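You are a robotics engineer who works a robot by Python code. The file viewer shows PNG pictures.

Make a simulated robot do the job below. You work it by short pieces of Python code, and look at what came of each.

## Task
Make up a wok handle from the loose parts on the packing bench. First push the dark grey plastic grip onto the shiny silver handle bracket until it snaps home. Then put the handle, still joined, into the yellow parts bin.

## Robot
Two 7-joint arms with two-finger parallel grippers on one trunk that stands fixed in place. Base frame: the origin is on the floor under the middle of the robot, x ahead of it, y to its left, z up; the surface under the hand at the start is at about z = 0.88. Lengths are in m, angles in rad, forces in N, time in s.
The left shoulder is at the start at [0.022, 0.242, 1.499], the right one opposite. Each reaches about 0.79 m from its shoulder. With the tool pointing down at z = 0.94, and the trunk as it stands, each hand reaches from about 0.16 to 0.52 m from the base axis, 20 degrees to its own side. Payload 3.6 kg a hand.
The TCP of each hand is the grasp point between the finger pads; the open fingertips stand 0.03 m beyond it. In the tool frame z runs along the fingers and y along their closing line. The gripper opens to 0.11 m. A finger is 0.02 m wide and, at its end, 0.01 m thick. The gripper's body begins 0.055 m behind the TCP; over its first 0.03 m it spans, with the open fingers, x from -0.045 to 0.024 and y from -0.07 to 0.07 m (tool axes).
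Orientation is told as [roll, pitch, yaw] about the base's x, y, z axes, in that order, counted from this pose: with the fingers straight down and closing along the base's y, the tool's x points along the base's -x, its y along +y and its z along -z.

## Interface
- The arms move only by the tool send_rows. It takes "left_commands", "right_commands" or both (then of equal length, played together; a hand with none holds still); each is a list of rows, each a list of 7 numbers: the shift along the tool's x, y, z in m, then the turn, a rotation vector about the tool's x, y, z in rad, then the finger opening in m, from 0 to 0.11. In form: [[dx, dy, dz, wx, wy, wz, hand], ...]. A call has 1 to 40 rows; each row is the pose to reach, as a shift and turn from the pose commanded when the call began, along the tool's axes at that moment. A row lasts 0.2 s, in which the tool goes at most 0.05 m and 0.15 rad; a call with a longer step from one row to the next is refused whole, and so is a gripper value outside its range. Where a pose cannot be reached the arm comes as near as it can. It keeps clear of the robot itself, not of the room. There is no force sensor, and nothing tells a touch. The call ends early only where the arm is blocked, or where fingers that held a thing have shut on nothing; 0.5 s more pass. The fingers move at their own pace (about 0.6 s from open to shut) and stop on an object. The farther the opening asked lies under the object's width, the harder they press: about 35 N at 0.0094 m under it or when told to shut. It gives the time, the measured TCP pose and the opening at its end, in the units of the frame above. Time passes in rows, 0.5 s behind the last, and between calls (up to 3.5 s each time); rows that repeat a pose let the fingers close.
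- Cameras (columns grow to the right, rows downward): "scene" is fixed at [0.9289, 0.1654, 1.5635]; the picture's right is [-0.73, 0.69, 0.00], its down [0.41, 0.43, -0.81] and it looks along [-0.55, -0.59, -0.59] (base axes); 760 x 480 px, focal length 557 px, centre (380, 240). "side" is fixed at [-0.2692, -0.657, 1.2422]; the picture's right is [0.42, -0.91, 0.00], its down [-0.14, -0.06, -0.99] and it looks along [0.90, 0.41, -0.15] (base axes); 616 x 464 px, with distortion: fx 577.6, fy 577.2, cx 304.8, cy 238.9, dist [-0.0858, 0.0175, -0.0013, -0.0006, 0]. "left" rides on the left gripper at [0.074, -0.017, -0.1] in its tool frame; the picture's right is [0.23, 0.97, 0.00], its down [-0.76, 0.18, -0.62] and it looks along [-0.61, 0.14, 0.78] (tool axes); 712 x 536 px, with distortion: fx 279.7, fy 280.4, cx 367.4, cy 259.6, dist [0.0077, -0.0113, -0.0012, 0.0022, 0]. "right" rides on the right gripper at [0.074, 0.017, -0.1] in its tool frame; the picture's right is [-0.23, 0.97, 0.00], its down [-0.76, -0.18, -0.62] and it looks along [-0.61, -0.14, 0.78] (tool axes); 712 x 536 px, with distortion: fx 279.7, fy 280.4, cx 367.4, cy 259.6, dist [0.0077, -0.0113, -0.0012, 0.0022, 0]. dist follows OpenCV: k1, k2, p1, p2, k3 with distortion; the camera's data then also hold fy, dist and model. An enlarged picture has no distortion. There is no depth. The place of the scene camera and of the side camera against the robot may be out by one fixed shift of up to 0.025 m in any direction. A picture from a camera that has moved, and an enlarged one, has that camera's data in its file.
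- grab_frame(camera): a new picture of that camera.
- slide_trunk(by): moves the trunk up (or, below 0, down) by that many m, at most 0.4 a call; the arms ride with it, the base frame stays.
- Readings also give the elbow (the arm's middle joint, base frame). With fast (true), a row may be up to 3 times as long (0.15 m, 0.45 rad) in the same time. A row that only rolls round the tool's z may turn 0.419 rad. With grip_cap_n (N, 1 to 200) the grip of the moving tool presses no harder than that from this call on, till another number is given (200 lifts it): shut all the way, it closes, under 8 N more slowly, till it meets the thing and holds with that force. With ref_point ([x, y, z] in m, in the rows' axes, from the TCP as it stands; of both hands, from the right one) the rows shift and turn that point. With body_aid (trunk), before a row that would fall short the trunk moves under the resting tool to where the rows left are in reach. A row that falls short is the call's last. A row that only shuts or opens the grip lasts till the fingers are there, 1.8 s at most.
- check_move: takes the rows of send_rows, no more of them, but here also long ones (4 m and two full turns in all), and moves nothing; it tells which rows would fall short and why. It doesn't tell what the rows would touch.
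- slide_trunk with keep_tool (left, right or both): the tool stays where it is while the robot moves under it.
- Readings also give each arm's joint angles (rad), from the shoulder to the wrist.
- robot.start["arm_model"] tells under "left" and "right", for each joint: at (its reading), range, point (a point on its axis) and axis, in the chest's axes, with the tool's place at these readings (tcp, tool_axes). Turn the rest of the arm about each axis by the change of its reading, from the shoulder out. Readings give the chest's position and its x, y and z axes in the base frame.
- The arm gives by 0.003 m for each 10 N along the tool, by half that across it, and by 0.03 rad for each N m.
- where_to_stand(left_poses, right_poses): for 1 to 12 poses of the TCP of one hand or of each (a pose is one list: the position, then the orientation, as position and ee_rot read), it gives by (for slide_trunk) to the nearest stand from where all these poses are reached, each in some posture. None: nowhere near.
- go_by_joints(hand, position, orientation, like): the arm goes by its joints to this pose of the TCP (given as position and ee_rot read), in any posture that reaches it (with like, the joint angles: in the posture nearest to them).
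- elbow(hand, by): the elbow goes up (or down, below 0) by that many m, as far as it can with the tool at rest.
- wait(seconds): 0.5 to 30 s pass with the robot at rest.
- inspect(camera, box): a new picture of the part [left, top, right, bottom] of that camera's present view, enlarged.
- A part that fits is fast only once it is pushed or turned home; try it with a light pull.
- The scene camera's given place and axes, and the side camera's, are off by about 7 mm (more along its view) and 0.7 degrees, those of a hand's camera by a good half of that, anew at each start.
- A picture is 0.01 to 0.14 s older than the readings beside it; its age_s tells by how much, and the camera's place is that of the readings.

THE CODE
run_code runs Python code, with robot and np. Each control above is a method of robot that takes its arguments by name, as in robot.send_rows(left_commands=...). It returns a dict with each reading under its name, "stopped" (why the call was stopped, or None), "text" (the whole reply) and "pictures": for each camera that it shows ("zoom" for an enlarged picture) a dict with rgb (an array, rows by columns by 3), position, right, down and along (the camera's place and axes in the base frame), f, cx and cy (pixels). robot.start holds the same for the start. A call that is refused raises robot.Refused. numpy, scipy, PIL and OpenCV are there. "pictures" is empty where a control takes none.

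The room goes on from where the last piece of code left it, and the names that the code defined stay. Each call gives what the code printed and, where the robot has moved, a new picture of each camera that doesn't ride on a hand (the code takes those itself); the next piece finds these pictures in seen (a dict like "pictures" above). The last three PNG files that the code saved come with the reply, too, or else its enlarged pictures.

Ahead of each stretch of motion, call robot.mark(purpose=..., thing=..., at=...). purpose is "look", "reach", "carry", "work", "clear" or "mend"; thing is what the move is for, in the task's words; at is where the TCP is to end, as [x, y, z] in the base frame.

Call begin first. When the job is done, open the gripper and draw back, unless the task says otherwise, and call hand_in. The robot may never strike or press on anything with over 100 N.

Request:
begin()

```text
The code runs in /workdir/runs/start0.
clock: 0.0
left_position: [0.3432, -0.0648, 1.3001]
left_ee_rot: [0.0, -0.001, 0.001]
left_grip_width: 0.11
left_joint angles: [1.737, 0.024, -1.756, 1.688, -1.925, 1.644, -1.998]
left_elbow: [0.3311, 0.2216, 1.5438]
right_position: [0.3754, -0.39, 1.2352]
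right_ee_rot: [0.0, -0.002, 0.001]
right_grip_width: 0.1102
right_joint angles: [0.871, -0.382, 0.974, 1.929, 0.998, 2.686, 0.789]
right_elbow: [0.2624, -0.1484, 1.3194]
trunk travel left (down, up): [-0.612, 0.151]
chest position: [0.0029, -0.0002, 1.4981]
chest axes: [[1.0, 0.0, -0.0062], [0.0, 1.0, 0.0001], [0.0062, -0.0001, 1.0]]
at 0 s; pictures: scene, side
```

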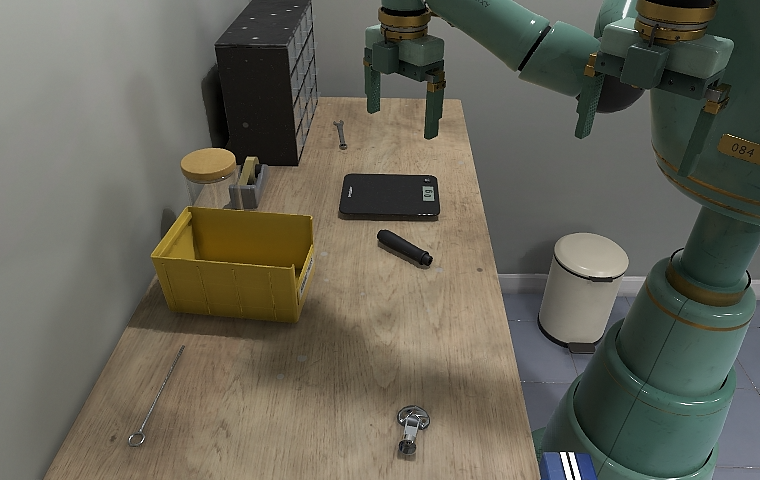

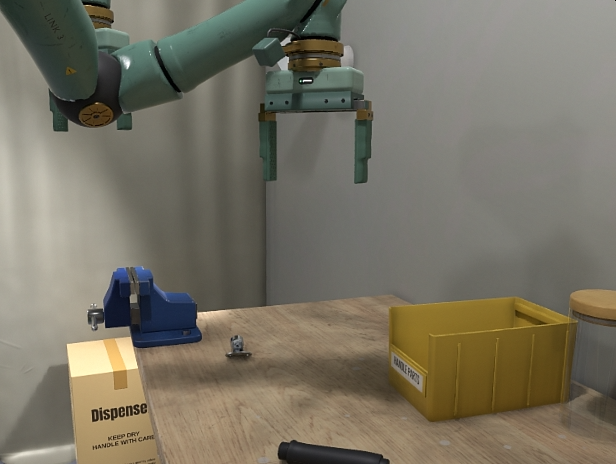

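```python
print(robot.start.keys())
for k,v in robot.start.items():
    if k not in('pictures','text'): print(k,v)
for c,p in robot.start['pictures'].items():
    print(c,{k:v for k,v in p.items() if k!='rgb'})
a=robot.inspect(camera='scene',box=[370,390,460,470])
b=robot.inspect(camera='scene',box=[360,210,450,285])
c=robot.inspect(camera='side',box=[205,320,275,375])
print(a['text'])
```

```text
dict_keys(['stopped', 'text', 'clock', 'left_position', 'left_ee_rot', 'left_grip_width', 'left_joint angles', 'left_elbow', 'right_position', 'right_ee_rot', 'right_grip_width', 'right_joint angles', 'right_elbow', 'trunk travel left (down, up)', 'chest position', 'chest axes', 'pictures', 'arm_model'])
stopped None
clock 0.0
left_position [0.3432, -0.0648, 1.3001]
left_ee_rot [0.0, -0.001, 0.001]
left_grip_width 0.11
left_joint angles [1.737, 0.024, -1.756, 1.688, -1.925, 1.644, -1.998]
left_elbow [0.3311, 0.2216, 1.5438]
right_position [0.3754, -0.39, 1.2352]
right_ee_rot [0.0, -0.002, 0.001]
right_grip_width 0.1102
right_joint angles [0.871, -0.382, 0.974, 1.929, 0.998, 2.686, 0.789]
right_elbow [0.2624, -0.1484, 1.3194]
trunk travel left (down, up) [-0.612, 0.151]
chest position [0.0029, -0.0002, 1.4981]
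chest axes [[1.0, 0.0, -0.0062], [0.0, 1.0, 0.0001], [0.0062, -0.0001, 1.0]]
arm_model {'left': {'at': [1.73625, 0.02426, -1.75598, 1.68808, -1.9244, 1.6441, -1.9991], 'range': [[-1.15192, 2.96706], [-0.40143, 2.56563], [-2.56563, 2.56563], [0.03491, 2.51327], [-2.86234, 2.86234], [-2.86234, 2.86234], [-3.00197, 3.00197]], 'point': [[0.0194, 0.1738, 0.0002], [0.0194, 0.2419, 0.0002], [0.1117, 0.2441, 0.0157], [0.3286, 0.2208, 0.0466], [0.3516, 0.1279, 0.0327], [0.3395, -0.0637, -0.0056], [0.3399, -0.0638, -0.0606]], 'axis': [[0.0, -1.0, 0.0001], [-0.1652, 0.0001, 0.9863], [-0.986, -0.0243, -0.1651], [0.1579, 0.1839, -0.9702], [0.0618, 0.9787, 0.1956], [0.7841, 0.3606, 0.5051], [-0.0063, 0.0, 1.0]], 'slides': [False, False, False, False, False, False, False], 'tcp': [0.3407, -0.0638, -0.1956], 'tool_axes': [[-1.0, -0.0012, -0.0063], [-0.0012, 1.0, 0.0], [0.0063, 0.0, -1.0]]}, 'right': {'at': [0.8704, -0.38293, 0.97442, 1.92876, 0.99885, 2.68536, 0.78906], 'range': [[-1.15192, 2.96706], [-0.40143, 2.56563], [-2.56563, 2.56563], [0.03491, 2.51327], [-2.86234, 2.86234], [-2.86234, 2.86234], [-3.00197, 3.00197]], 'point': [[0.0194, -0.1735, 0.0003], [0.0194, -0.2416, 0.0003], [0.0858, -0.2066, -0.0557], [0.2582, -0.1474, -0.1795], [0.3124, -0.2233, -0.1542], [0.3734, -0.3897, -0.071], [0.3738, -0.3897, -0.126]], 'axis': [[0.0, -1.0, 0.0001], [-0.6442, -0.0001, -0.7648], [0.7094, 0.3736, -0.5976], [-0.3726, -0.521, -0.768], [0.3117, -0.8497, 0.4252], [0.6177, -0.6102, -0.4961], [0.0065, -0.0002, -1.0]], 'slides': [False, False, False, False, False, False, False], 'tcp': [0.3747, -0.3898, -0.261], 'tool_axes': [[-1.0, 0.0, -0.0065], [0.0, 1.0, -0.0002], [0.0065, -0.0002, -1.0]]}}
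scene {'position': array([0.9289, 0.1654, 1.5635]), 'right': array([-0.7263,  0.6874,  0.    ]), 'down': array([ 0.4058,  0.4288, -0.8071]), 'along': array([-0.5548, -0.5862, -0.5904]), 'f': 557.2, 'cx': 380.0, 'cy': 240.0, 'age_s': 0.091}
right {'position': array([ 0.3028, -0.3727,  1.3347]), 'right': array([ 2.265e-01,  9.740e-01, -8.000e-04]), 'down': array([ 0.7624, -0.1769,  0.6224]), 'along': array([ 0.6061, -0.1416, -0.7826]), 'f': 279.7, 'cx': 367.4, 'cy': 259.6, 'fy': 280.4, 'dist': array([ 0.0077, -0.0113, -0.0012,  0.0022,  0.    ]), 'model': 'radial', 'age_s': 0.085}
left {'position': array([ 0.2705, -0.0819,  1.4001]), 'right': array([-2.279e-01,  9.737e-01, -5.000e-04]), 'down': array([0.761 , 0.1785, 0.6237]), 'along': array([ 0.6074,  0.1418, -0.7816]), 'f': 279.7, 'cx': 367.4, 'cy': 259.6, 'fy': 280.4, 'dist': array([ 0.0077, -0.0113, -0.0012,  0.0022,  0.    ]), 'model': 'radial', 'age_s': 0.078}
side {'position': array([-0.2692, -0.657 ,  1.2422]), 'right': array([ 0.4192, -0.9079,  0.    ]), 'down': array([-0.1379, -0.0637, -0.9884]), 'along': array([ 0.8974,  0.4143, -0.1519]), 'f': 577.6, 'cx': 304.8, 'cy': 238.9, 'fy': 577.2, 'dist': array([-0.0858,  0.0175, -0.0013, -0.0006,  0.    ]), 'model': 'radial', 'age_s': 0.064}
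6.00 times; it has an f, cx and cy of its own
at 0 s; pictures: 002_zoom.png, 003_zoom.png, 004_zoom.png
```

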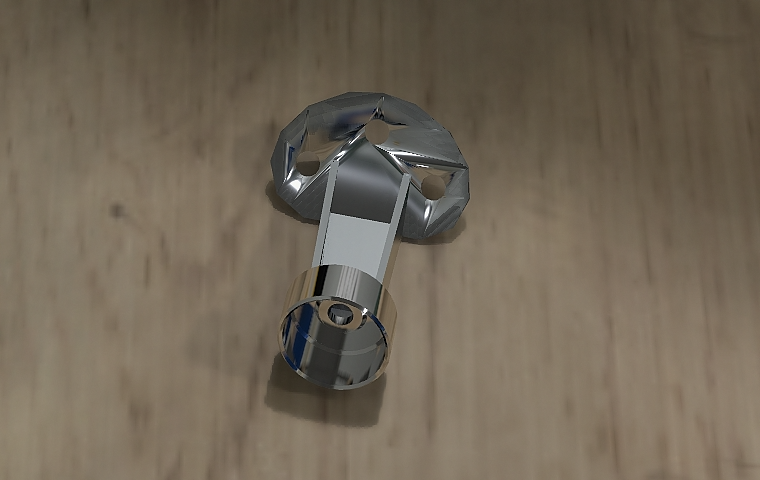

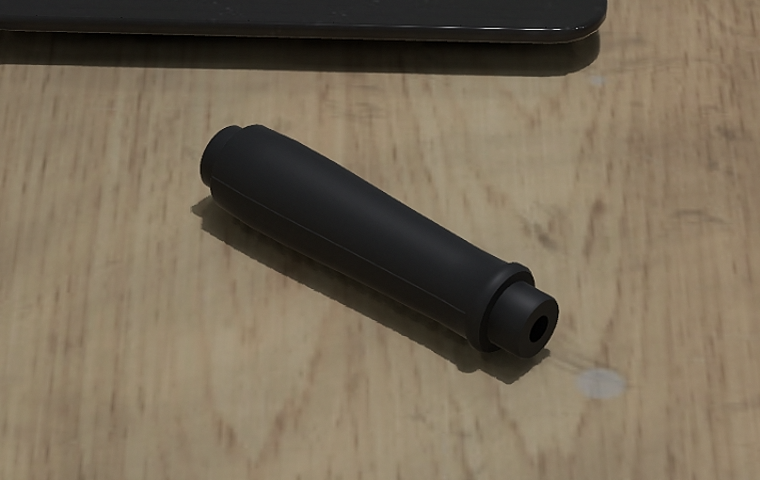

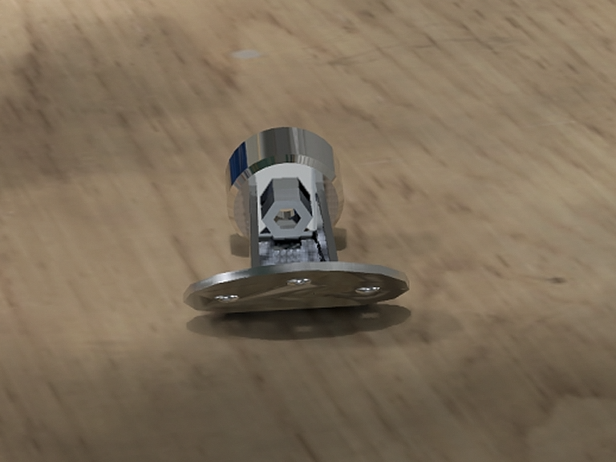

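```python
from PIL import Image
import cv2
Z={'br_scene':a['pictures']['zoom'],'gr_scene':b['pictures']['zoom'],'br_side':c['pictures']['zoom']}
for k,p in Z.items(): print(k,{kk:v for kk,v in p.items() if kk!='rgb'})
def save(p,n): Image.fromarray(p['rgb'] if isinstance(p,dict) else p).save(n)
save(robot.start['pictures']['left'],'l.png');save(robot.start['pictures']['right'],'r.png')
d=robot.inspect(camera='side',box=[265,400,405,464]); Z['gr_side']=d['pictures']['zoom']; save(Z['gr_side'],'gs.png')
```

```text
br_scene {'position': array([0.9289, 0.1654, 1.5635]), 'right': array([-0.7263,  0.6874,  0.    ]), 'down': array([ 0.4058,  0.4288, -0.8071]), 'along': array([-0.5548, -0.5862, -0.5904]), 'f': 3343.0, 'cx': 170.0, 'cy': -900.0, 'age_s': 0.091}
gr_scene {'position': array([0.9289, 0.1654, 1.5635]), 'right': array([-0.7263,  0.6874,  0.    ]), 'down': array([ 0.4058,  0.4288, -0.8071]), 'along': array([-0.5548, -0.5862, -0.5904]), 'f': 3565.9, 'cx': 220.0, 'cy': 192.0, 'age_s': 0.091}
br_side {'position': array([-0.2692, -0.657 ,  1.2422]), 'right': array([ 0.4192, -0.9079,  0.    ]), 'down': array([-0.1379, -0.0637, -0.9884]), 'along': array([ 0.8974,  0.4143, -0.1519]), 'f': 4773.5, 'cx': 846.8, 'cy': -672.8, 'age_s': 0.064}
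at 0 s; pictures: l.png, r.png, gs.png
```

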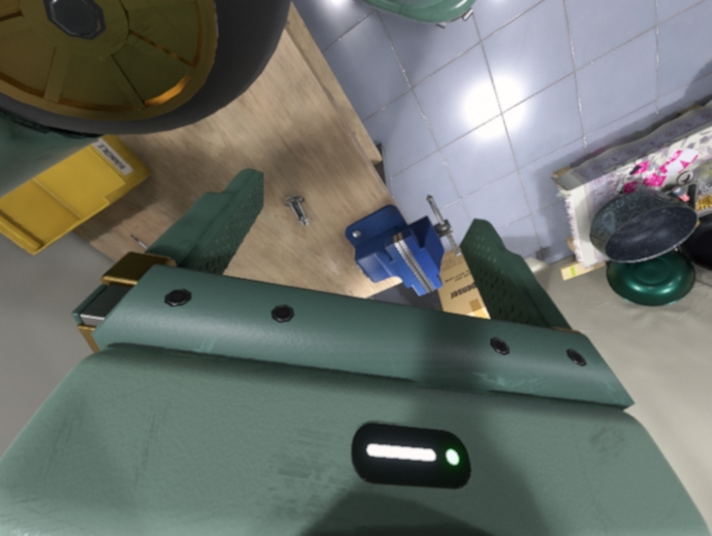

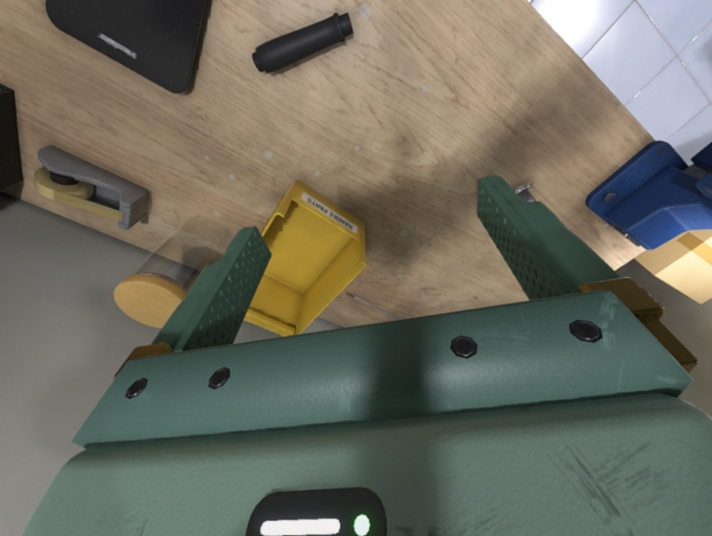

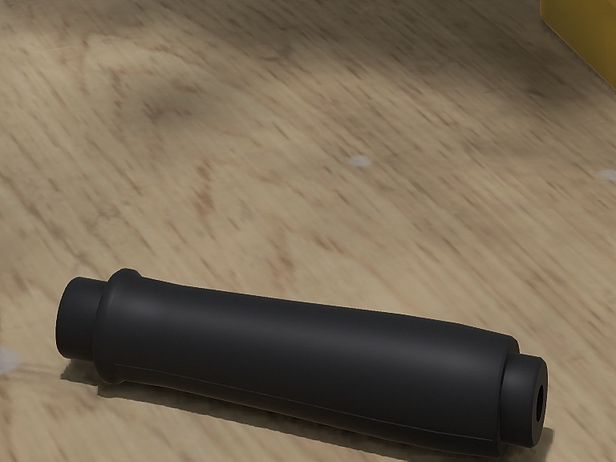

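```python
def zoom(cam,box,name=None):
    p=robot.inspect(camera=cam,box=[int(round(x)) for x in box])['pictures']['zoom']
    if name: Z[name]=p; save(p,name+'.png')
    return p
zoom('left',[258,178,340,240],'br_left')
zoom('right',[240,0,370,96],'gr_right')
zoom('right',[480,155,570,225],'br_right')
for k in ['br_left','gr_right','br_right']: print(k,{kk:v for kk,v in Z[k].items() if kk!='rgb'})
```

```text
br_left {'position': array([ 0.2705, -0.0819,  1.4001]), 'right': array([-2.279e-01,  9.737e-01, -5.000e-04]), 'down': array([0.761 , 0.1785, 0.6237]), 'along': array([ 0.6074,  0.1418, -0.7816]), 'f': 2426.3, 'cx': 950.0, 'cy': 706.5, 'age_s': 0.078}
gr_right {'position': array([ 0.3028, -0.3727,  1.3347]), 'right': array([ 2.265e-01,  9.740e-01, -8.000e-04]), 'down': array([ 0.7624, -0.1769,  0.6224]), 'along': array([ 0.6061, -0.1416, -0.7826]), 'f': 1519.3, 'cx': 698.8, 'cy': 1416.6, 'age_s': 0.085}
br_right {'position': array([ 0.3028, -0.3727,  1.3347]), 'right': array([ 2.265e-01,  9.740e-01, -8.000e-04]), 'down': array([ 0.7624, -0.1769,  0.6224]), 'along': array([ 0.6061, -0.1416, -0.7826]), 'f': 2163.4, 'cx': -856.0, 'cy': 802.8, 'age_s': 0.085}
at 0 s; pictures: br_left.png, gr_right.png, br_right.png
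```

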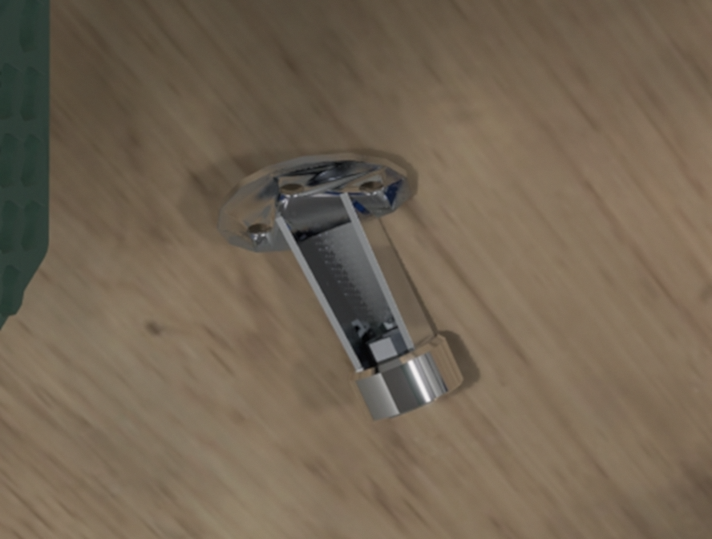

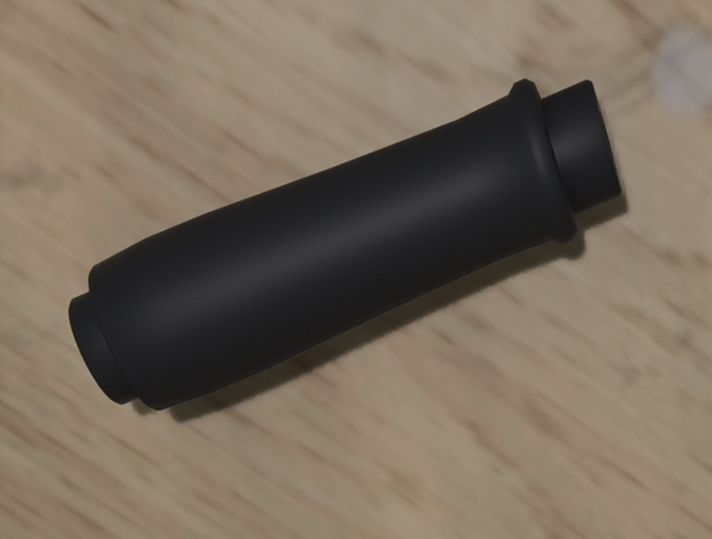

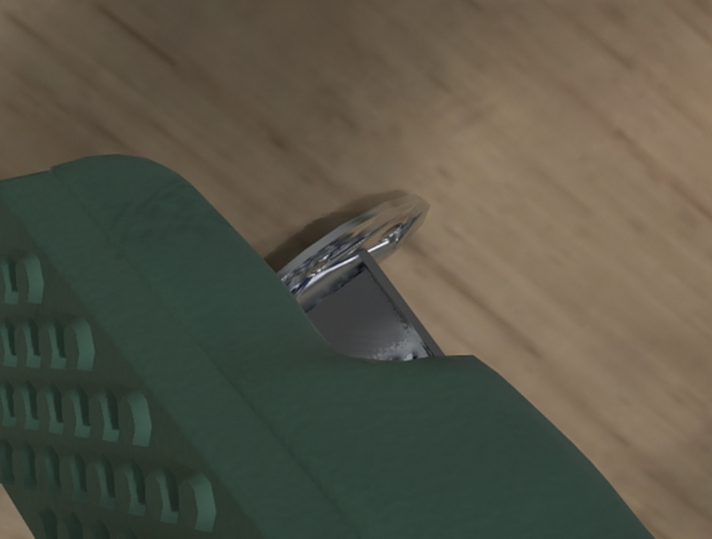

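```python
from scipy.spatial.transform import Rotation as Rot
from scipy.optimize import least_squares
np.set_printoptions(precision=4,suppress=True,linewidth=150)
def Rc(p): 
    M=np.array([p['right'],p['down'],p['along']]).T
    U,_,Vt=np.linalg.svd(M); return U@Vt
def ray(p,u,v):
    fy=p.get('fy',p['f'])
    if 'dist' in p:
        K=np.array([[p['f'],0,p['cx']],[0,fy,p['cy']],[0,0,1]])
        x,y=cv2.undistortPoints(np.array([[[u,v]]],float),K,np.array(p['dist']))[0,0]
    else: x,y=(u-p['cx'])/p['f'],(v-p['cy'])/fy
    d=Rc(p)@np.array([x,y,1.]); return np.array(p['position']),d/np.linalg.norm(d)
def proj(p,X):
    X=np.atleast_2d(X); q=(X-p['position'])@Rc(p); fy=p.get('fy',p['f'])
    if 'dist' in p:
        K=np.array([[p['f'],0,p['cx']],[0,fy,p['cy']],[0,0,1]])
        return cv2.projectPoints(q,np.zeros(3),np.zeros(3),K,np.array(p['dist']))[0][:,0]
    return np.c_[p['cx']+p['f']*q[:,0]/q[:,2],p['cy']+fy*q[:,1]/q[:,2]]
def onz(p,u,v,z):
    o,d=ray(p,u,v); return o+d*(z-o[2])/d[2]
def tri(obs):
    A=np.zeros((3,3));B=np.zeros(3);rs=[ray(*o) for o in obs]
    for o,d in rs:
        M=np.eye(3)-np.outer(d,d);A+=M;B+=M@o
    X=np.linalg.solve(A,B)
    return X,[round(float(np.linalg.norm(np.cross(X-o,d))),4) for o,d in rs]
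print('spot near grip',tri([(Z['gr_scene'],601,382),(Z['gr_right'],692,70)]), onz(Z['gr_scene'],601,382,.88),onz(Z['gr_right'],692,70,.88),onz(Z['gr_side'],2,360,.88))
print('knot near bracket',tri([(Z['br_scene'],117,211),(Z['br_left'],153,328)]),onz(Z['br_scene'],117,211,.88),onz(Z['br_left'],153,328,.88))
print('mid hole',tri([(Z['br_scene'],378,131),(Z['br_left'],291,187),(Z['br_side'],298,281)]))
print('hole A',tri([(Z['br_scene'],308,164),(Z['br_left'],259,229),(Z['br_side'],368,290)]))
print('hole B',tri([(Z['br_scene'],434,186),(Z['br_left'],371,186),(Z['br_side'],227,298)]))
print('cup mouth',tri([(Z['br_scene'],333,343),(Z['br_left'],419,401)]))
print('spigot',tri([(Z['gr_scene'],540,328),(Z['gr_right'],606,137)]))
print('tail',tri([(Z['gr_side'],541,403),(Z['gr_right'],97,351)]))
```

```text
spot near grip (array([ 0.2755, -0.3652,  0.8823]), [0.0051, 0.0051]) [ 0.2698 -0.3633  0.88  ] [ 0.2787 -0.369   0.88  ] [ 0.2813 -0.3515  0.88  ]
knot near bracket (array([ 0.6034, -0.2008,  0.8786]), [0.0033, 0.0033]) [ 0.6038 -0.1965  0.88  ] [ 0.604  -0.2038  0.88  ]
mid hole (array([ 0.5474, -0.163 ,  0.8964]), [0.0036, 0.0074, 0.0076])
hole A (array([ 0.563 , -0.1706,  0.8906]), [0.0036, 0.0074, 0.0077])
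hole B (array([ 0.546 , -0.1463,  0.8905]), [0.0034, 0.0074, 0.0073])
cup mouth (array([ 0.5992, -0.1338,  0.8942]), [0.0035, 0.0035])
spigot (array([ 0.2823, -0.3858,  0.8953]), [0.0058, 0.0058])
tail (array([ 0.2926, -0.507 ,  0.9029]), [0.009, 0.009])
at 0 s; pictures: none, as the robot has not moved
```

```python
R0=np.diag([-1.,1,-1])
def R_of(rpy): return Rot.from_euler('xyz',rpy).as_matrix()@R0
def rpy_of(R): return Rot.from_matrix(R@R0.T).as_euler('xyz')
def graspR(az,tilt,camfront):
    a=np.array([np.cos(az),np.sin(az),0]); up=np.array([0,0,1.])
    z=-up*np.cos(tilt)+a*np.sin(tilt); x=a*np.cos(tilt)+up*np.sin(tilt)
    if not camfront: x=-x
    return np.c_[x,np.cross(z,x),z]
D=np.deg2rad
for cf in (False,True):
  for t in (0,15,30,40):
    R=graspR(D(29),D(t),cf); P=np.array([.575,-.15,.894])-0.02*R[:,2]
    r=robot.where_to_stand(left_poses=[list(P)+list(rpy_of(R))])
    print('L',cf,t,r['text'])
for cf in (False,True):
  for t in (0,30):
    R=graspR(D(93),D(t),cf); P=np.array([.288,-.45,.897])-0.02*R[:,2]
    r=robot.where_to_stand(right_poses=[list(P)+list(rpy_of(R))])
    print('R',cf,t,r['text'])
```

```text
L False 0 by: None
L False 15 by: -0.6
L False 30 by: None
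L False 40 by: None
L True 0 by: None
L True 15 by: -0.6
L True 30 by: None
L True 40 by: None
R False 0 by: -0.1
R False 30 by: -0.2
R True 0 by: -0.1
R True 30 by: -0.2
at 0 s; pictures: scene, side
```

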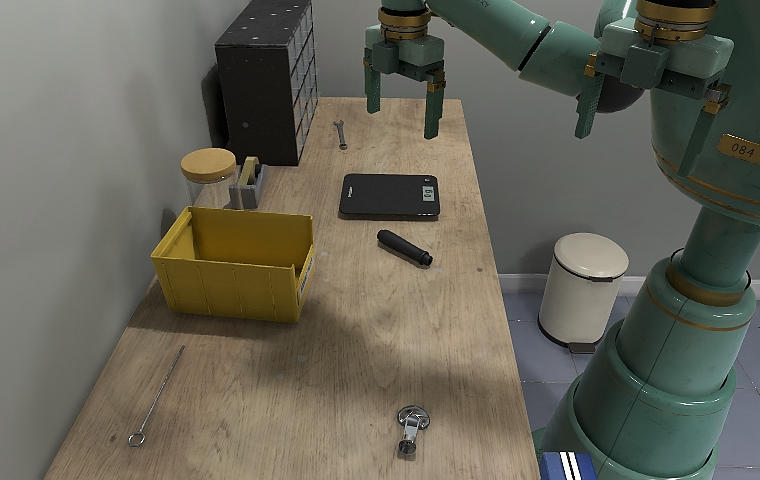

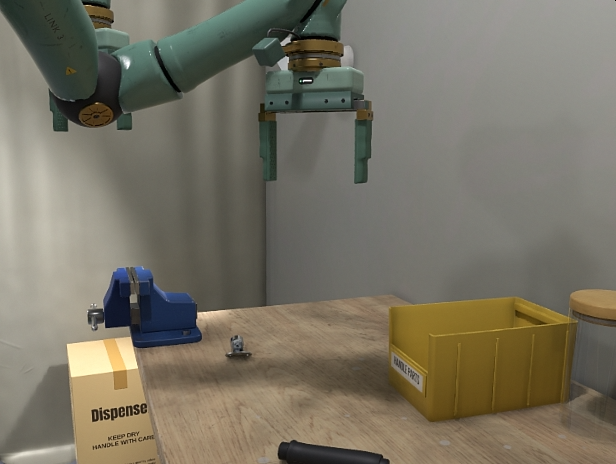

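```python
import time
def wts(l=None,r=None):
    kw={}
    if l: kw['left_poses']=[[float(x) for x in list(P)+list(rpy_of(R))] for P,R in l]
    if r: kw['right_poses']=[[float(x) for x in list(P)+list(rpy_of(R))] for P,R in r]
    return robot.where_to_stand(**kw)['by']
t0=time.time()
aB=np.array([np.cos(D(29)),np.sin(D(29)),0])
for roll in (0,5,10,15,20,30):
  out=[]
  for t in (10,20,30,40):
    R=Rot.from_rotvec(-aB*D(roll)).as_matrix()@graspR(D(29),D(t),False); P=np.array([.575,-.15,.894])-0.02*R[:,2]
    out.append(wts(l=[(P,R)]))
  print(roll,out,R[:,2],time.time()-t0)
for t in (-15,0,15,30):
    R=graspR(D(29),D(t),False); P=np.array([.575,-.15,.894])-0.02*R[:,2]
    print('right on bracket',t,wts(r=[(P,R)]))
```

```text
0 [None, None, None, None] [ 0.5622  0.3116 -0.766 ] 0.5500445365905762
5 [-0.5, -0.5, -0.5, None] [ 0.5946  0.2532 -0.7631] 1.0821037292480469
10 [-0.5, -0.5, -0.5, -0.5] [ 0.6267  0.1953 -0.7544] 1.5593984127044678
15 [-0.5, -0.5, -0.5, -0.5] [ 0.6583  0.1382 -0.7399] 2.0558364391326904
20 [-0.5, -0.5, -0.5, -0.5] [ 0.6892  0.0825 -0.7198] 2.6122870445251465
30 [-0.5, -0.5, -0.5, -0.5] [ 0.7479 -0.0234 -0.6634] 3.203953742980957
right on bracket -15 -0.5
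right on bracket 0 -0.4
right on bracket 15 -0.3
right on bracket 30 -0.3
at 0 s; pictures: scene, side
```

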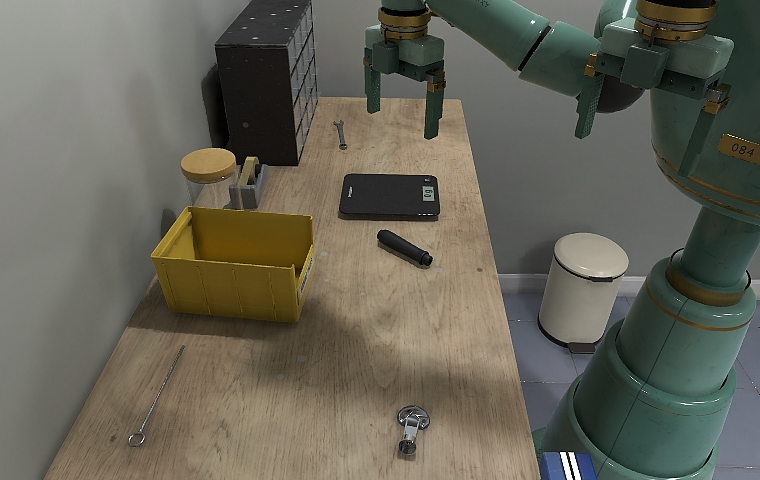

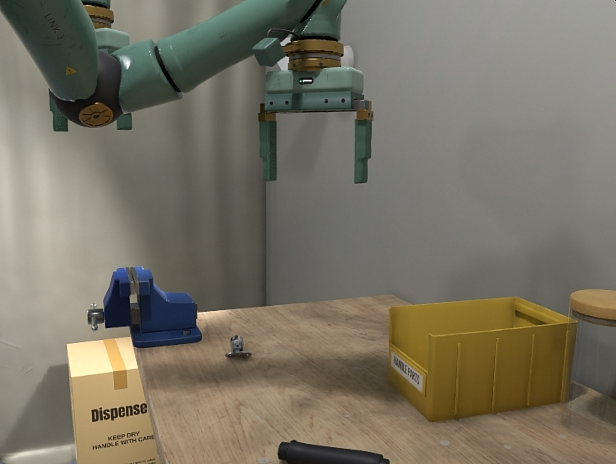

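```python
S=robot.start['pictures']
for uv in [(462,99),(500,280),(539,475)]: print('edge',onz(S['scene'],*uv,.88))
def byW(W):
    d=W-np.array([.03,.242,W[2]+.25]); d/=np.linalg.norm(d)
    z=d+np.array([0,0,-.6]); z/=np.linalg.norm(z)
    y=np.array([0,1.,0]); y-=z*(y@z); y/=np.linalg.norm(y)
    R=np.c_[np.cross(y,z),y,z]
    return wts(l=[(W+0.19*z,R)])
print([(round(z,2),byW(np.array([.5,.242,z]))) for z in np.arange(1.2,.45,-.025)])
```

```text
edge [-0.4241 -0.8852  0.88  ]
edge [ 0.2098 -0.2641  0.88  ]
edge [0.495  0.0118 0.88  ]
[(np.float64(1.2), -0.2), (np.float64(1.18), -0.2), (np.float64(1.15), -0.2), (np.float64(1.13), -0.3), (np.float64(1.1), -0.3), (np.float64(1.08), -0.3), (np.float64(1.05), -0.3), (np.float64(1.03), -0.3), (np.float64(1.0), -0.3), (np.float64(0.98), -0.3), (np.float64(0.95), -0.4), (np.float64(0.93), -0.4), (np.float64(0.9), -0.4), (np.float64(0.88), -0.4), (np.float64(0.85), -0.4), (np.float64(0.83), -0.4), (np.float64(0.8), -0.5), (np.float64(0.78), -0.5), (np.float64(0.75), -0.5), (np.float64(0.73), -0.5), (np.float64(0.7), -0.5), (np.float64(0.68), -0.5), (np.float64(0.65), -0.6), (np.float64(0.63), -0.6), (np.float64(0.6), -0.6), (np.float64(0.58), -0.6), (np.float64(0.55), -0.6), (np.float64(0.53), -0.6), (np.float64(0.5), -0.6), (np.float64(0.48), -0.6)]
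at 0 s; pictures: scene, side
```

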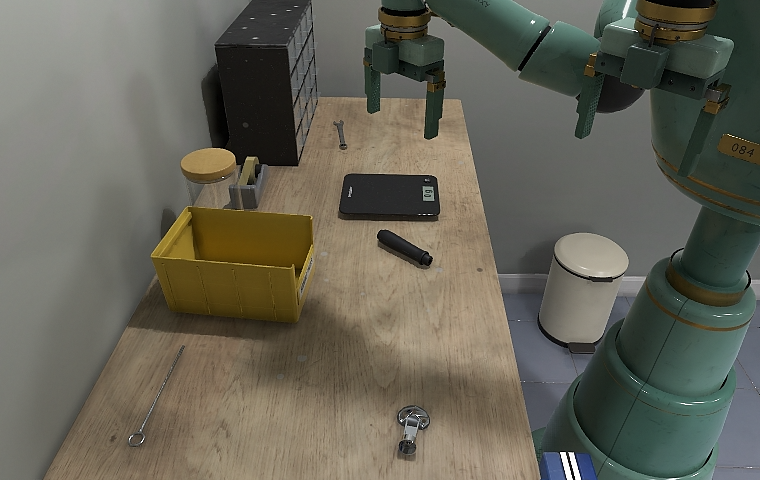

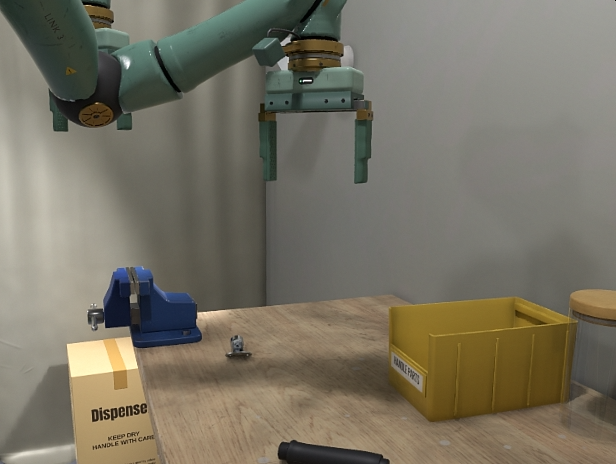

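```python
def trans(x,y,k,lo=.2,hi=None):
    # z where 'by' goes from >=-k to below
    hi=1.5-k if hi is None else hi
    f=lambda z:(lambda b:b is not None and b>=-k-1e-6)(byW(np.array([x,y,z])))
    if not f(hi): return None
    for i in range(8):
        m=(lo+hi)/2
        if f(m): hi=m
        else: lo=m
    return (lo+hi)/2
sh={}
t0=time.time()
for k in (0,.2,.3,.4,.5,.6):
    pts=[]
    for x in (.35,.43,.5,.56):
        z=trans(x,.242,k,lo=.8-k)
        if z: pts.append((x,z))
    pts=np.array(pts)
    r=least_squares(lambda p:np.hypot(pts[:,0]-p[0],pts[:,1]-p[1])-p[2],[0,1.5-k,.6])
    r2=least_squares(lambda p:np.hypot(pts[:,0]-p[0],pts[:,1]-p[1])-.6,[0,1.5-k])
    sh[k]=pts
    print(k,pts.ravel(),r.x,r2.x,r2.fun,round(time.time()-t0))
```

```text
0 [0.35   1.1377 0.43   1.2334 0.5    1.4029 0.56   1.4576] [-5.3267  4.8063  6.7636] [-0.0433  1.5986] [ 0.0059 -0.0022 -0.0225  0.0196] 5
0.2 [0.35   0.9186 0.43   1.0006 0.5    1.1264] [0.0422 1.2988 0.4892] [-0.0497  1.3644] [-0.0012  0.0021 -0.0009] 8
0.3 [0.35   0.7967 0.43   0.8678 0.5    0.9689] [0.0715 1.1906 0.4824] [-0.0187  1.2688] [-0.001   0.0018 -0.0009] 12
0.4 [0.35   0.6721 0.43   0.7322 0.5    0.8088 0.56   0.9209] [0.0958 1.1004 0.4978] [0.0156 1.1678] [-0.002   0.0012  0.0029 -0.0022] 18
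0.5 [0.35   0.5475 0.43   0.5939 0.5    0.6541 0.56   0.7307] [0.1438 0.9959 0.4936] [0.0725 1.0776] [-0.0016  0.0014  0.0018 -0.0017] 23
0.6 [0.35   0.3381 0.43   0.3654 0.5    0.4037 0.56   0.4447] [0.1971 0.8966 0.5793] [0.1876 0.9153] [-0.0004  0.0009 -0.0006  0.0001] 27
at 0 s; pictures: scene, side
```

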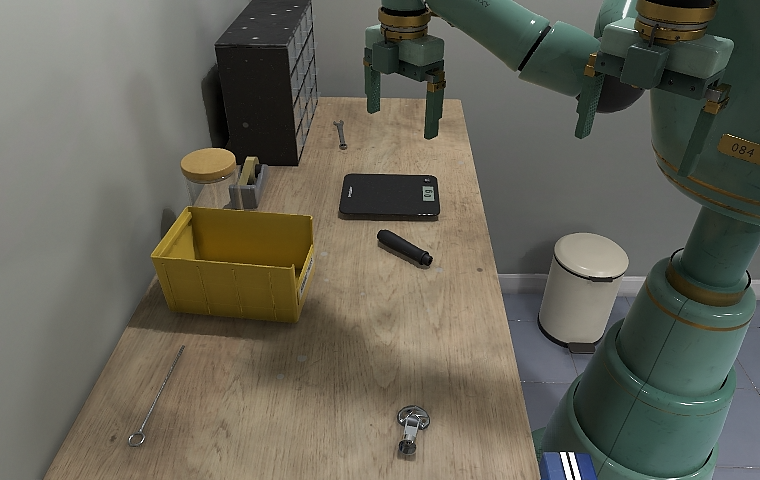

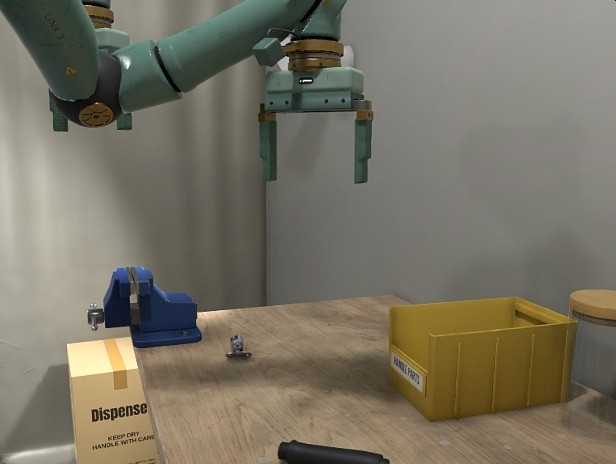

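```python
zoom('scene',[340,10,480,145],'rh_scene');zoom('side',[235,30,395,190],'rh_side');zoom('scene',[560,10,760,185],'lh_scene');
```

```text
at 0 s; pictures: rh_scene.png, rh_side.png, lh_scene.png
```

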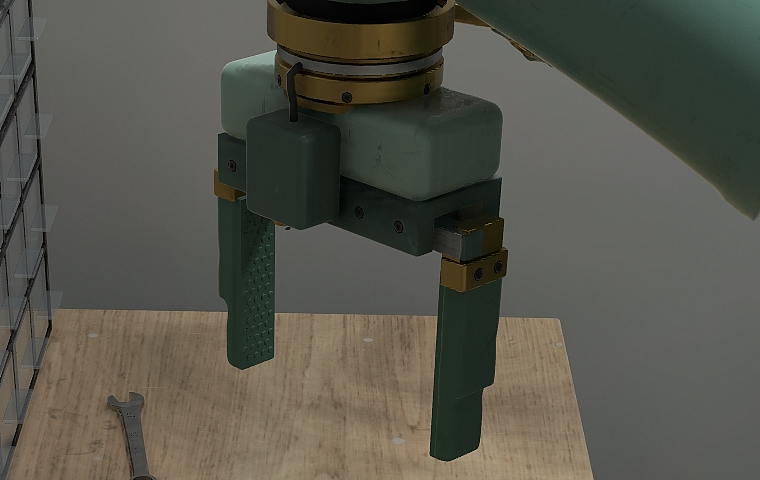

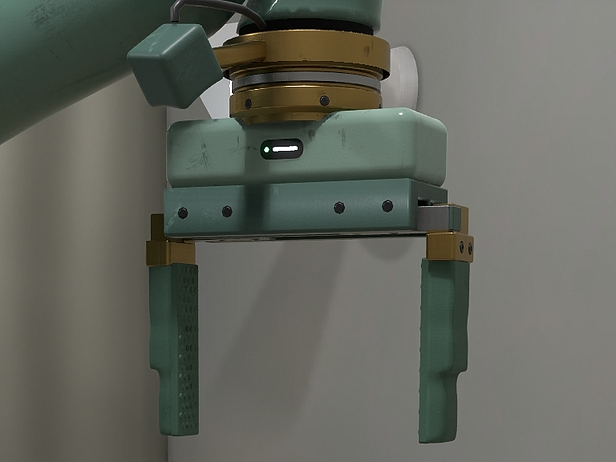

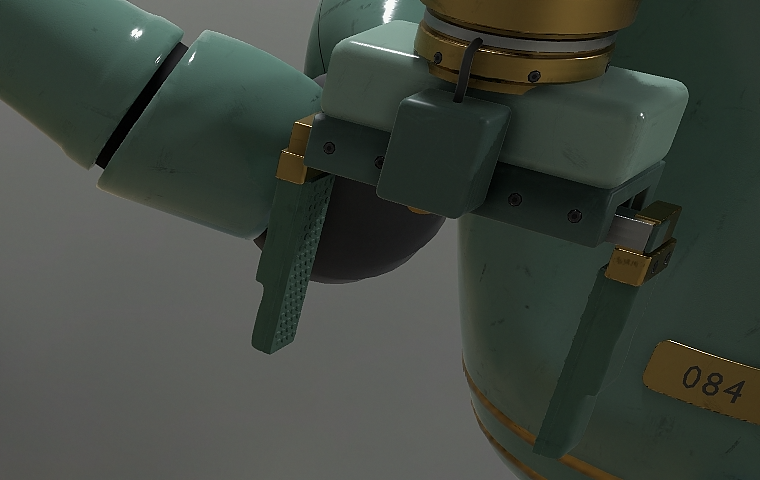

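```python
zoom('side',[70,250,220,360],'vise_side');zoom('left',[330,185,480,300],'vise_left');zoom('side',[35,70,145,150],'lh_side');
```

```text
at 0 s; pictures: vise_side.png, vise_left.png, lh_side.png
```

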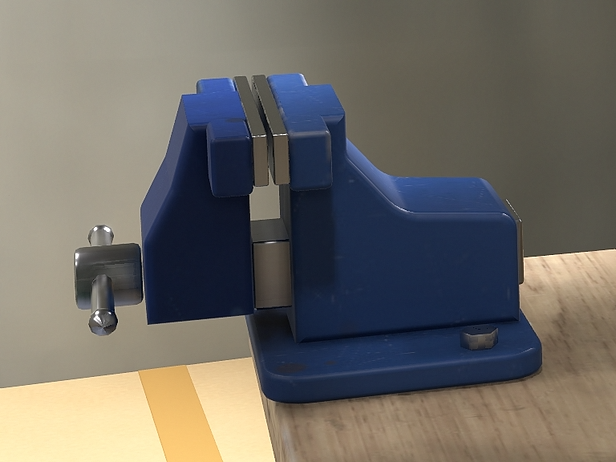

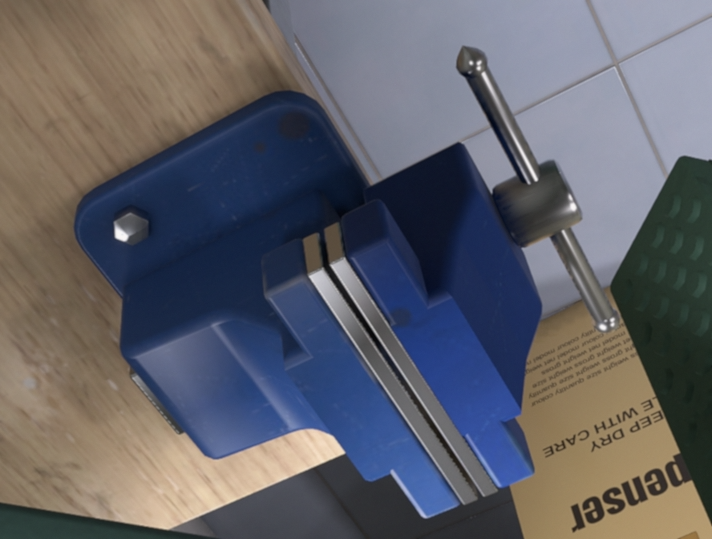

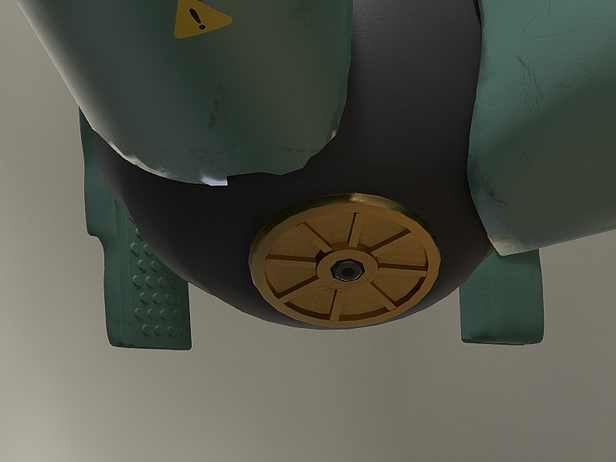

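```python
CORR={c:np.zeros(6) for c in('scene','side','left','right')}
def cor(p,cam=None,C=None):
    cam=cam or p['cam']; c=(C or CORR)[cam]; R=Rc(p); q=dict(p)
    q['position']=np.array(p['position'])+R@c[:3]; R2=R@Rot.from_rotvec(c[3:]).as_matrix()
    q['right'],q['down'],q['along']=R2.T; return q
for k,p in Z.items(): p['cam']=k.split('_')[-1]
for k,p in S.items(): p['cam']=k
def zoom(cam,box,name=None,sv=True):
    p=robot.inspect(camera=cam,box=[int(round(x)) for x in box])['pictures']['zoom']; p['cam']=cam
    if name:
        Z[name]=p
        if sv: save(p,name+'.png')
    return p
def grab(cam):
    p=robot.grab_frame(camera=cam)['pictures'][cam]; p['cam']=cam; return p
RES=.0005; X0,Y0,NX,NY=0.10,-0.70,1400,1500
gx,gy=np.meshgrid(X0+RES*np.arange(NX),Y0+RES*np.arange(NY))
def mosaic(tiles,zt):
    out=np.zeros((NY,NX,3),np.uint8); best=np.zeros((NY,NX))
    P=np.c_[gx.ravel(),gy.ravel(),np.full(gx.size,zt)]
    for p in tiles:
        q=cor(p); uv=proj(q,P).reshape(NY,NX,2).astype(np.float32); h,w=p['rgb'].shape[:2]
        front=((P-q['position'])@q['along']).reshape(NY,NX)>0.02
        m=np.minimum(np.minimum(uv[...,0],w-uv[...,0]),np.minimum(uv[...,1],h-uv[...,1]))*front
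        im=cv2.remap(cv2.GaussianBlur(p['rgb'],(0,0),.7),uv[...,0]-.5,uv[...,1]-.5,cv2.INTER_LINEAR)
        s=(m>best)&(m>2); out[s]=im[s]; best[s]=m[s]
    return out
t0=time.time()
T={}
T['scene']=[zoom('scene',[u,v,u+190,v+120]) for u in (190,360) for v in (150,255,360)]
T['side']=[zoom('side',[u,v,u+140,v+105]) for u in (130,250,370) for v in (280,359)]
T['left']=[zoom('left',[u,v,u+160,v+120]) for u in (120,250) for v in (70,180)]
T['right']=[zoom('right',[u,v,u+200,v+150]) for u in (110,290,470) for v in (0,140)]
M={c:mosaic(T[c],.88) for c in T}
im=np.vstack([np.hstack([M['scene'],M['side']]),np.hstack([M['left'],M['right']])])
save(cv2.resize(im,None,fx=.45,fy=.45,interpolation=cv2.INTER_AREA),'mos.png');print(time.time()-t0)
```

```text
22.75789999961853
at 0 s; pictures: mos.png
```

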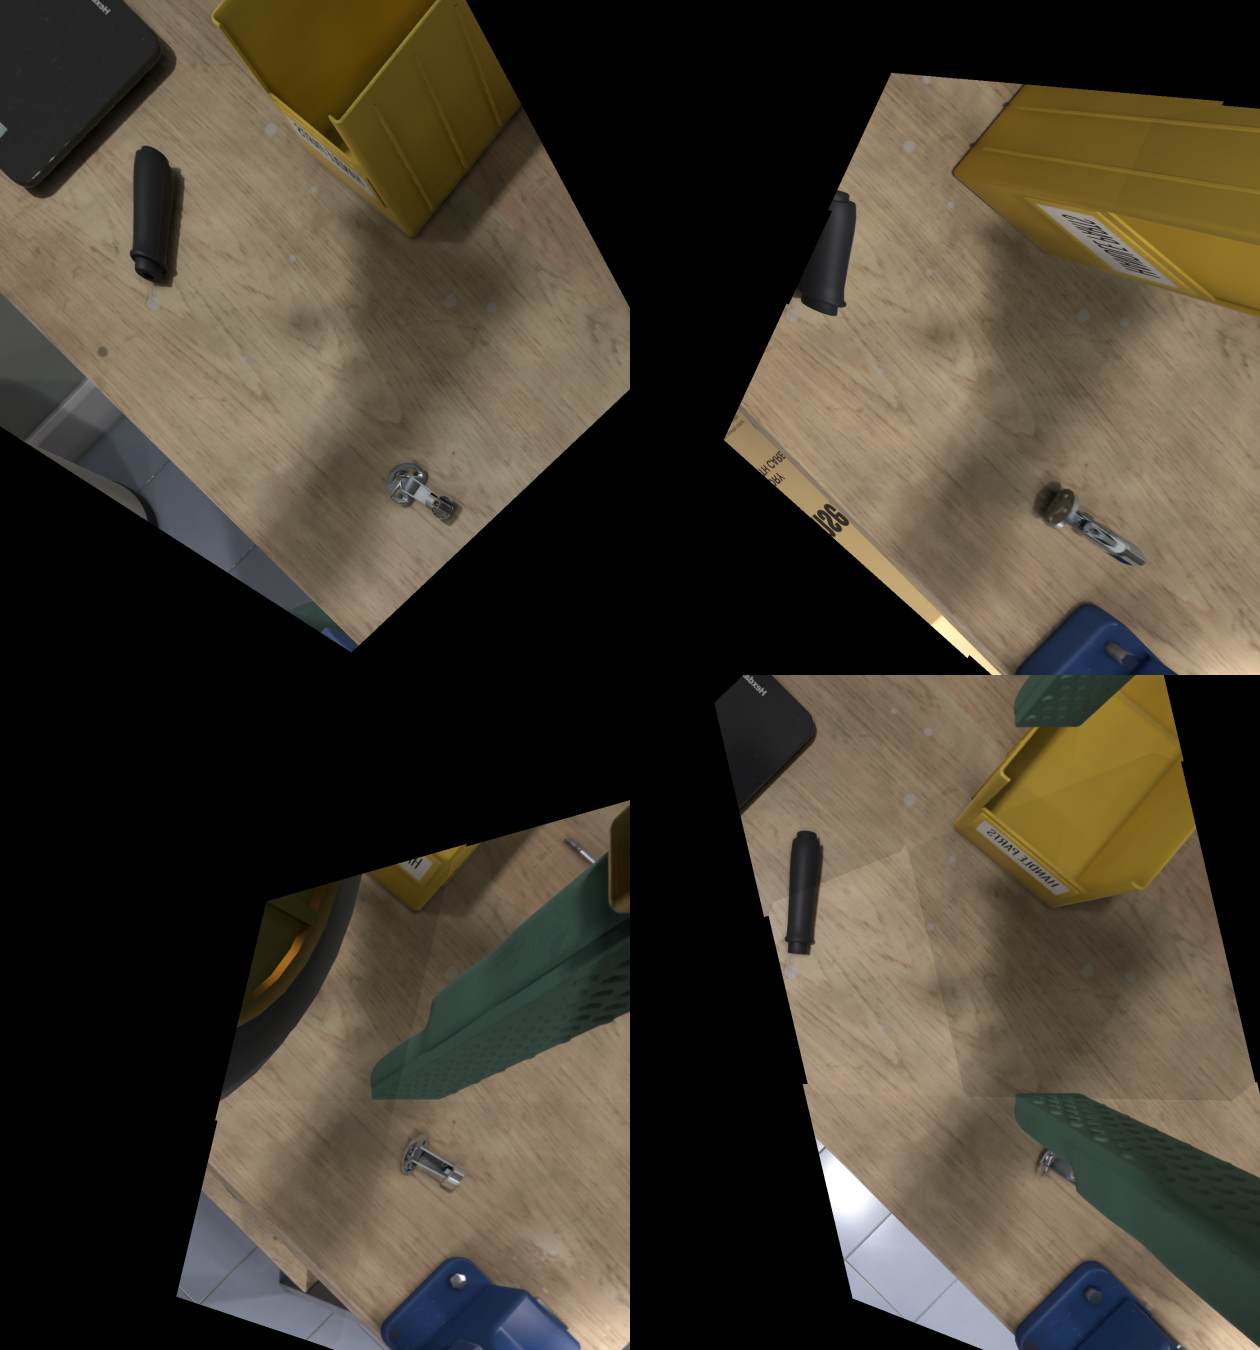

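```python
def hp(m):
    g=cv2.cvtColor(m,cv2.COLOR_RGB2GRAY).astype(np.float32); g=np.log(g+5)
    return cv2.GaussianBlur(g,(0,0),1.2)-cv2.GaussianBlur(g,(0,0),7)
def woodmask(m):
    h=cv2.cvtColor(cv2.GaussianBlur(m,(0,0),2),cv2.COLOR_RGB2HSV)
    k=((h[...,0]<28)&(h[...,0]>4)&(h[...,1]<150)&(h[...,1]>15)&(h[...,2]>45)).astype(np.uint8)
    return cv2.erode(cv2.morphologyEx(k,cv2.MORPH_CLOSE,np.ones((5,5))),np.ones((21,21)))
def match(ma,mb,hw=40,sr=50,step=50,thr=.55):
    A,B=hp(ma),hp(mb);ka,kb=woodmask(ma),woodmask(mb);out=[]
    for j in range(hw+sr,NY-hw-sr,step):
        for i in range(hw+sr,NX-hw-sr,step):
            if not ka[j-hw:j+hw+1,i-hw:i+hw+1].all() or not kb[j,i]: continue
            r=cv2.matchTemplate(B[j-hw-sr:j+hw+sr+1,i-hw-sr:i+hw+sr+1],A[j-hw:j+hw+1,i-hw:i+hw+1],cv2.TM_CCOEFF_NORMED)
            _,mx,_,(x,y)=cv2.minMaxLoc(r)
            if mx<thr or min(x,y)<1 or max(x,y)>2*sr-1: continue
            if not kb[j+y-sr-hw:j+y-sr+hw+1,i+x-sr-hw:i+x-sr+hw+1].all(): continue
            n=r[y-1:y+2,x-1:x+2].astype(float); g=np.array([n[1,2]-n[1,0],n[2,1]-n[0,1]])/2
            H=np.array([[n[1,2]+n[1,0]-2*n[1,1],(n[2,2]+n[0,0]-n[0,2]-n[2,0])/4],[0,n[2,1]+n[0,1]-2*n[1,1]]]);H[1,0]=H[0,1]
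            s=-np.linalg.solve(H,g)
            if abs(s).max()>1.5: continue
            out.append((X0+RES*i,Y0+RES*j,X0+RES*(i+x-sr+s[0]),Y0+RES*(j+y-sr+s[1]),mx))
    return np.array(out)
MT={}
for a_,b_ in [('scene','right'),('scene','left'),('scene','side'),('right','left'),('right','side'),('left','side')]:
    m=match(M[a_],M[b_]);MT[a_,b_]=m
    print(a_,b_,len(m),np.median(m[:,2:4]-m[:,:2],0) if len(m) else '',np.std(m[:,2:4]-m[:,:2],0) if len(m) else '')
def pose(r,h): return np.array(r[h+'_position']),R_of(r[h+'_ee_rot'])
def fingerpts(P,R,w):
    L=[]
    for s in(-1,1):
        c=[[x,s*y,.03] for x,y in [(-.01,w/2),(.01,w/2),(.01,w/2+.01),(-.01,w/2+.01),(-.01,w/2)]]
        L.append(np.array(c)@R.T+P)
        for x in(-.01,.01): L.append(np.array([[x,s*w/2,.03],[x,s*w/2,-.04]])@R.T+P)
    return L
def draw(p,lines,col=(255,0,0),im=None):
    im=p['rgb'].copy() if im is None else im; q=cor(p)
    for l in lines: cv2.polylines(im,[np.round((proj(q,l)-.5)*16).astype(np.int32)],False,col,1,cv2.LINE_AA,4)
    return im
zoom('right',[150,130,620,400],'f_right',False);zoom('left',[140,140,600,400],'f_left',False)
PR,RR=pose(robot.start,'right');PL,RL=pose(robot.start,'left')
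save(np.hstack([draw(Z['f_right'],fingerpts(PR,RR,.11)),draw(Z['f_left'],fingerpts(PL,RL,.11))]),'a.png')
save(np.hstack([draw(Z['rh_scene'],fingerpts(PR,RR,.11)),draw(Z['lh_scene'],fingerpts(PL,RL,.11))]),'b.png')
save(np.hstack([draw(Z['rh_side'],fingerpts(PR,RR,.11)),draw(Z['lh_side'],fingerpts(PL,RL,.11))]),'c.png')
```

```text
scene right 197 [ 0.0082 -0.0071] [0.0017 0.0011]
scene left 59 [ 0.0025 -0.0072] [0.0012 0.0027]
scene side 189 [0.005  0.0139] [0.0023 0.0017]
right left 62 [-0.0044  0.    ] [0.0023 0.0031]
right side 176 [-0.0021  0.0211] [0.0023 0.0013]
left side 95 [0.0023 0.0205] [0.0003 0.0011]
at 0 s; pictures: a.png, b.png, c.png
```

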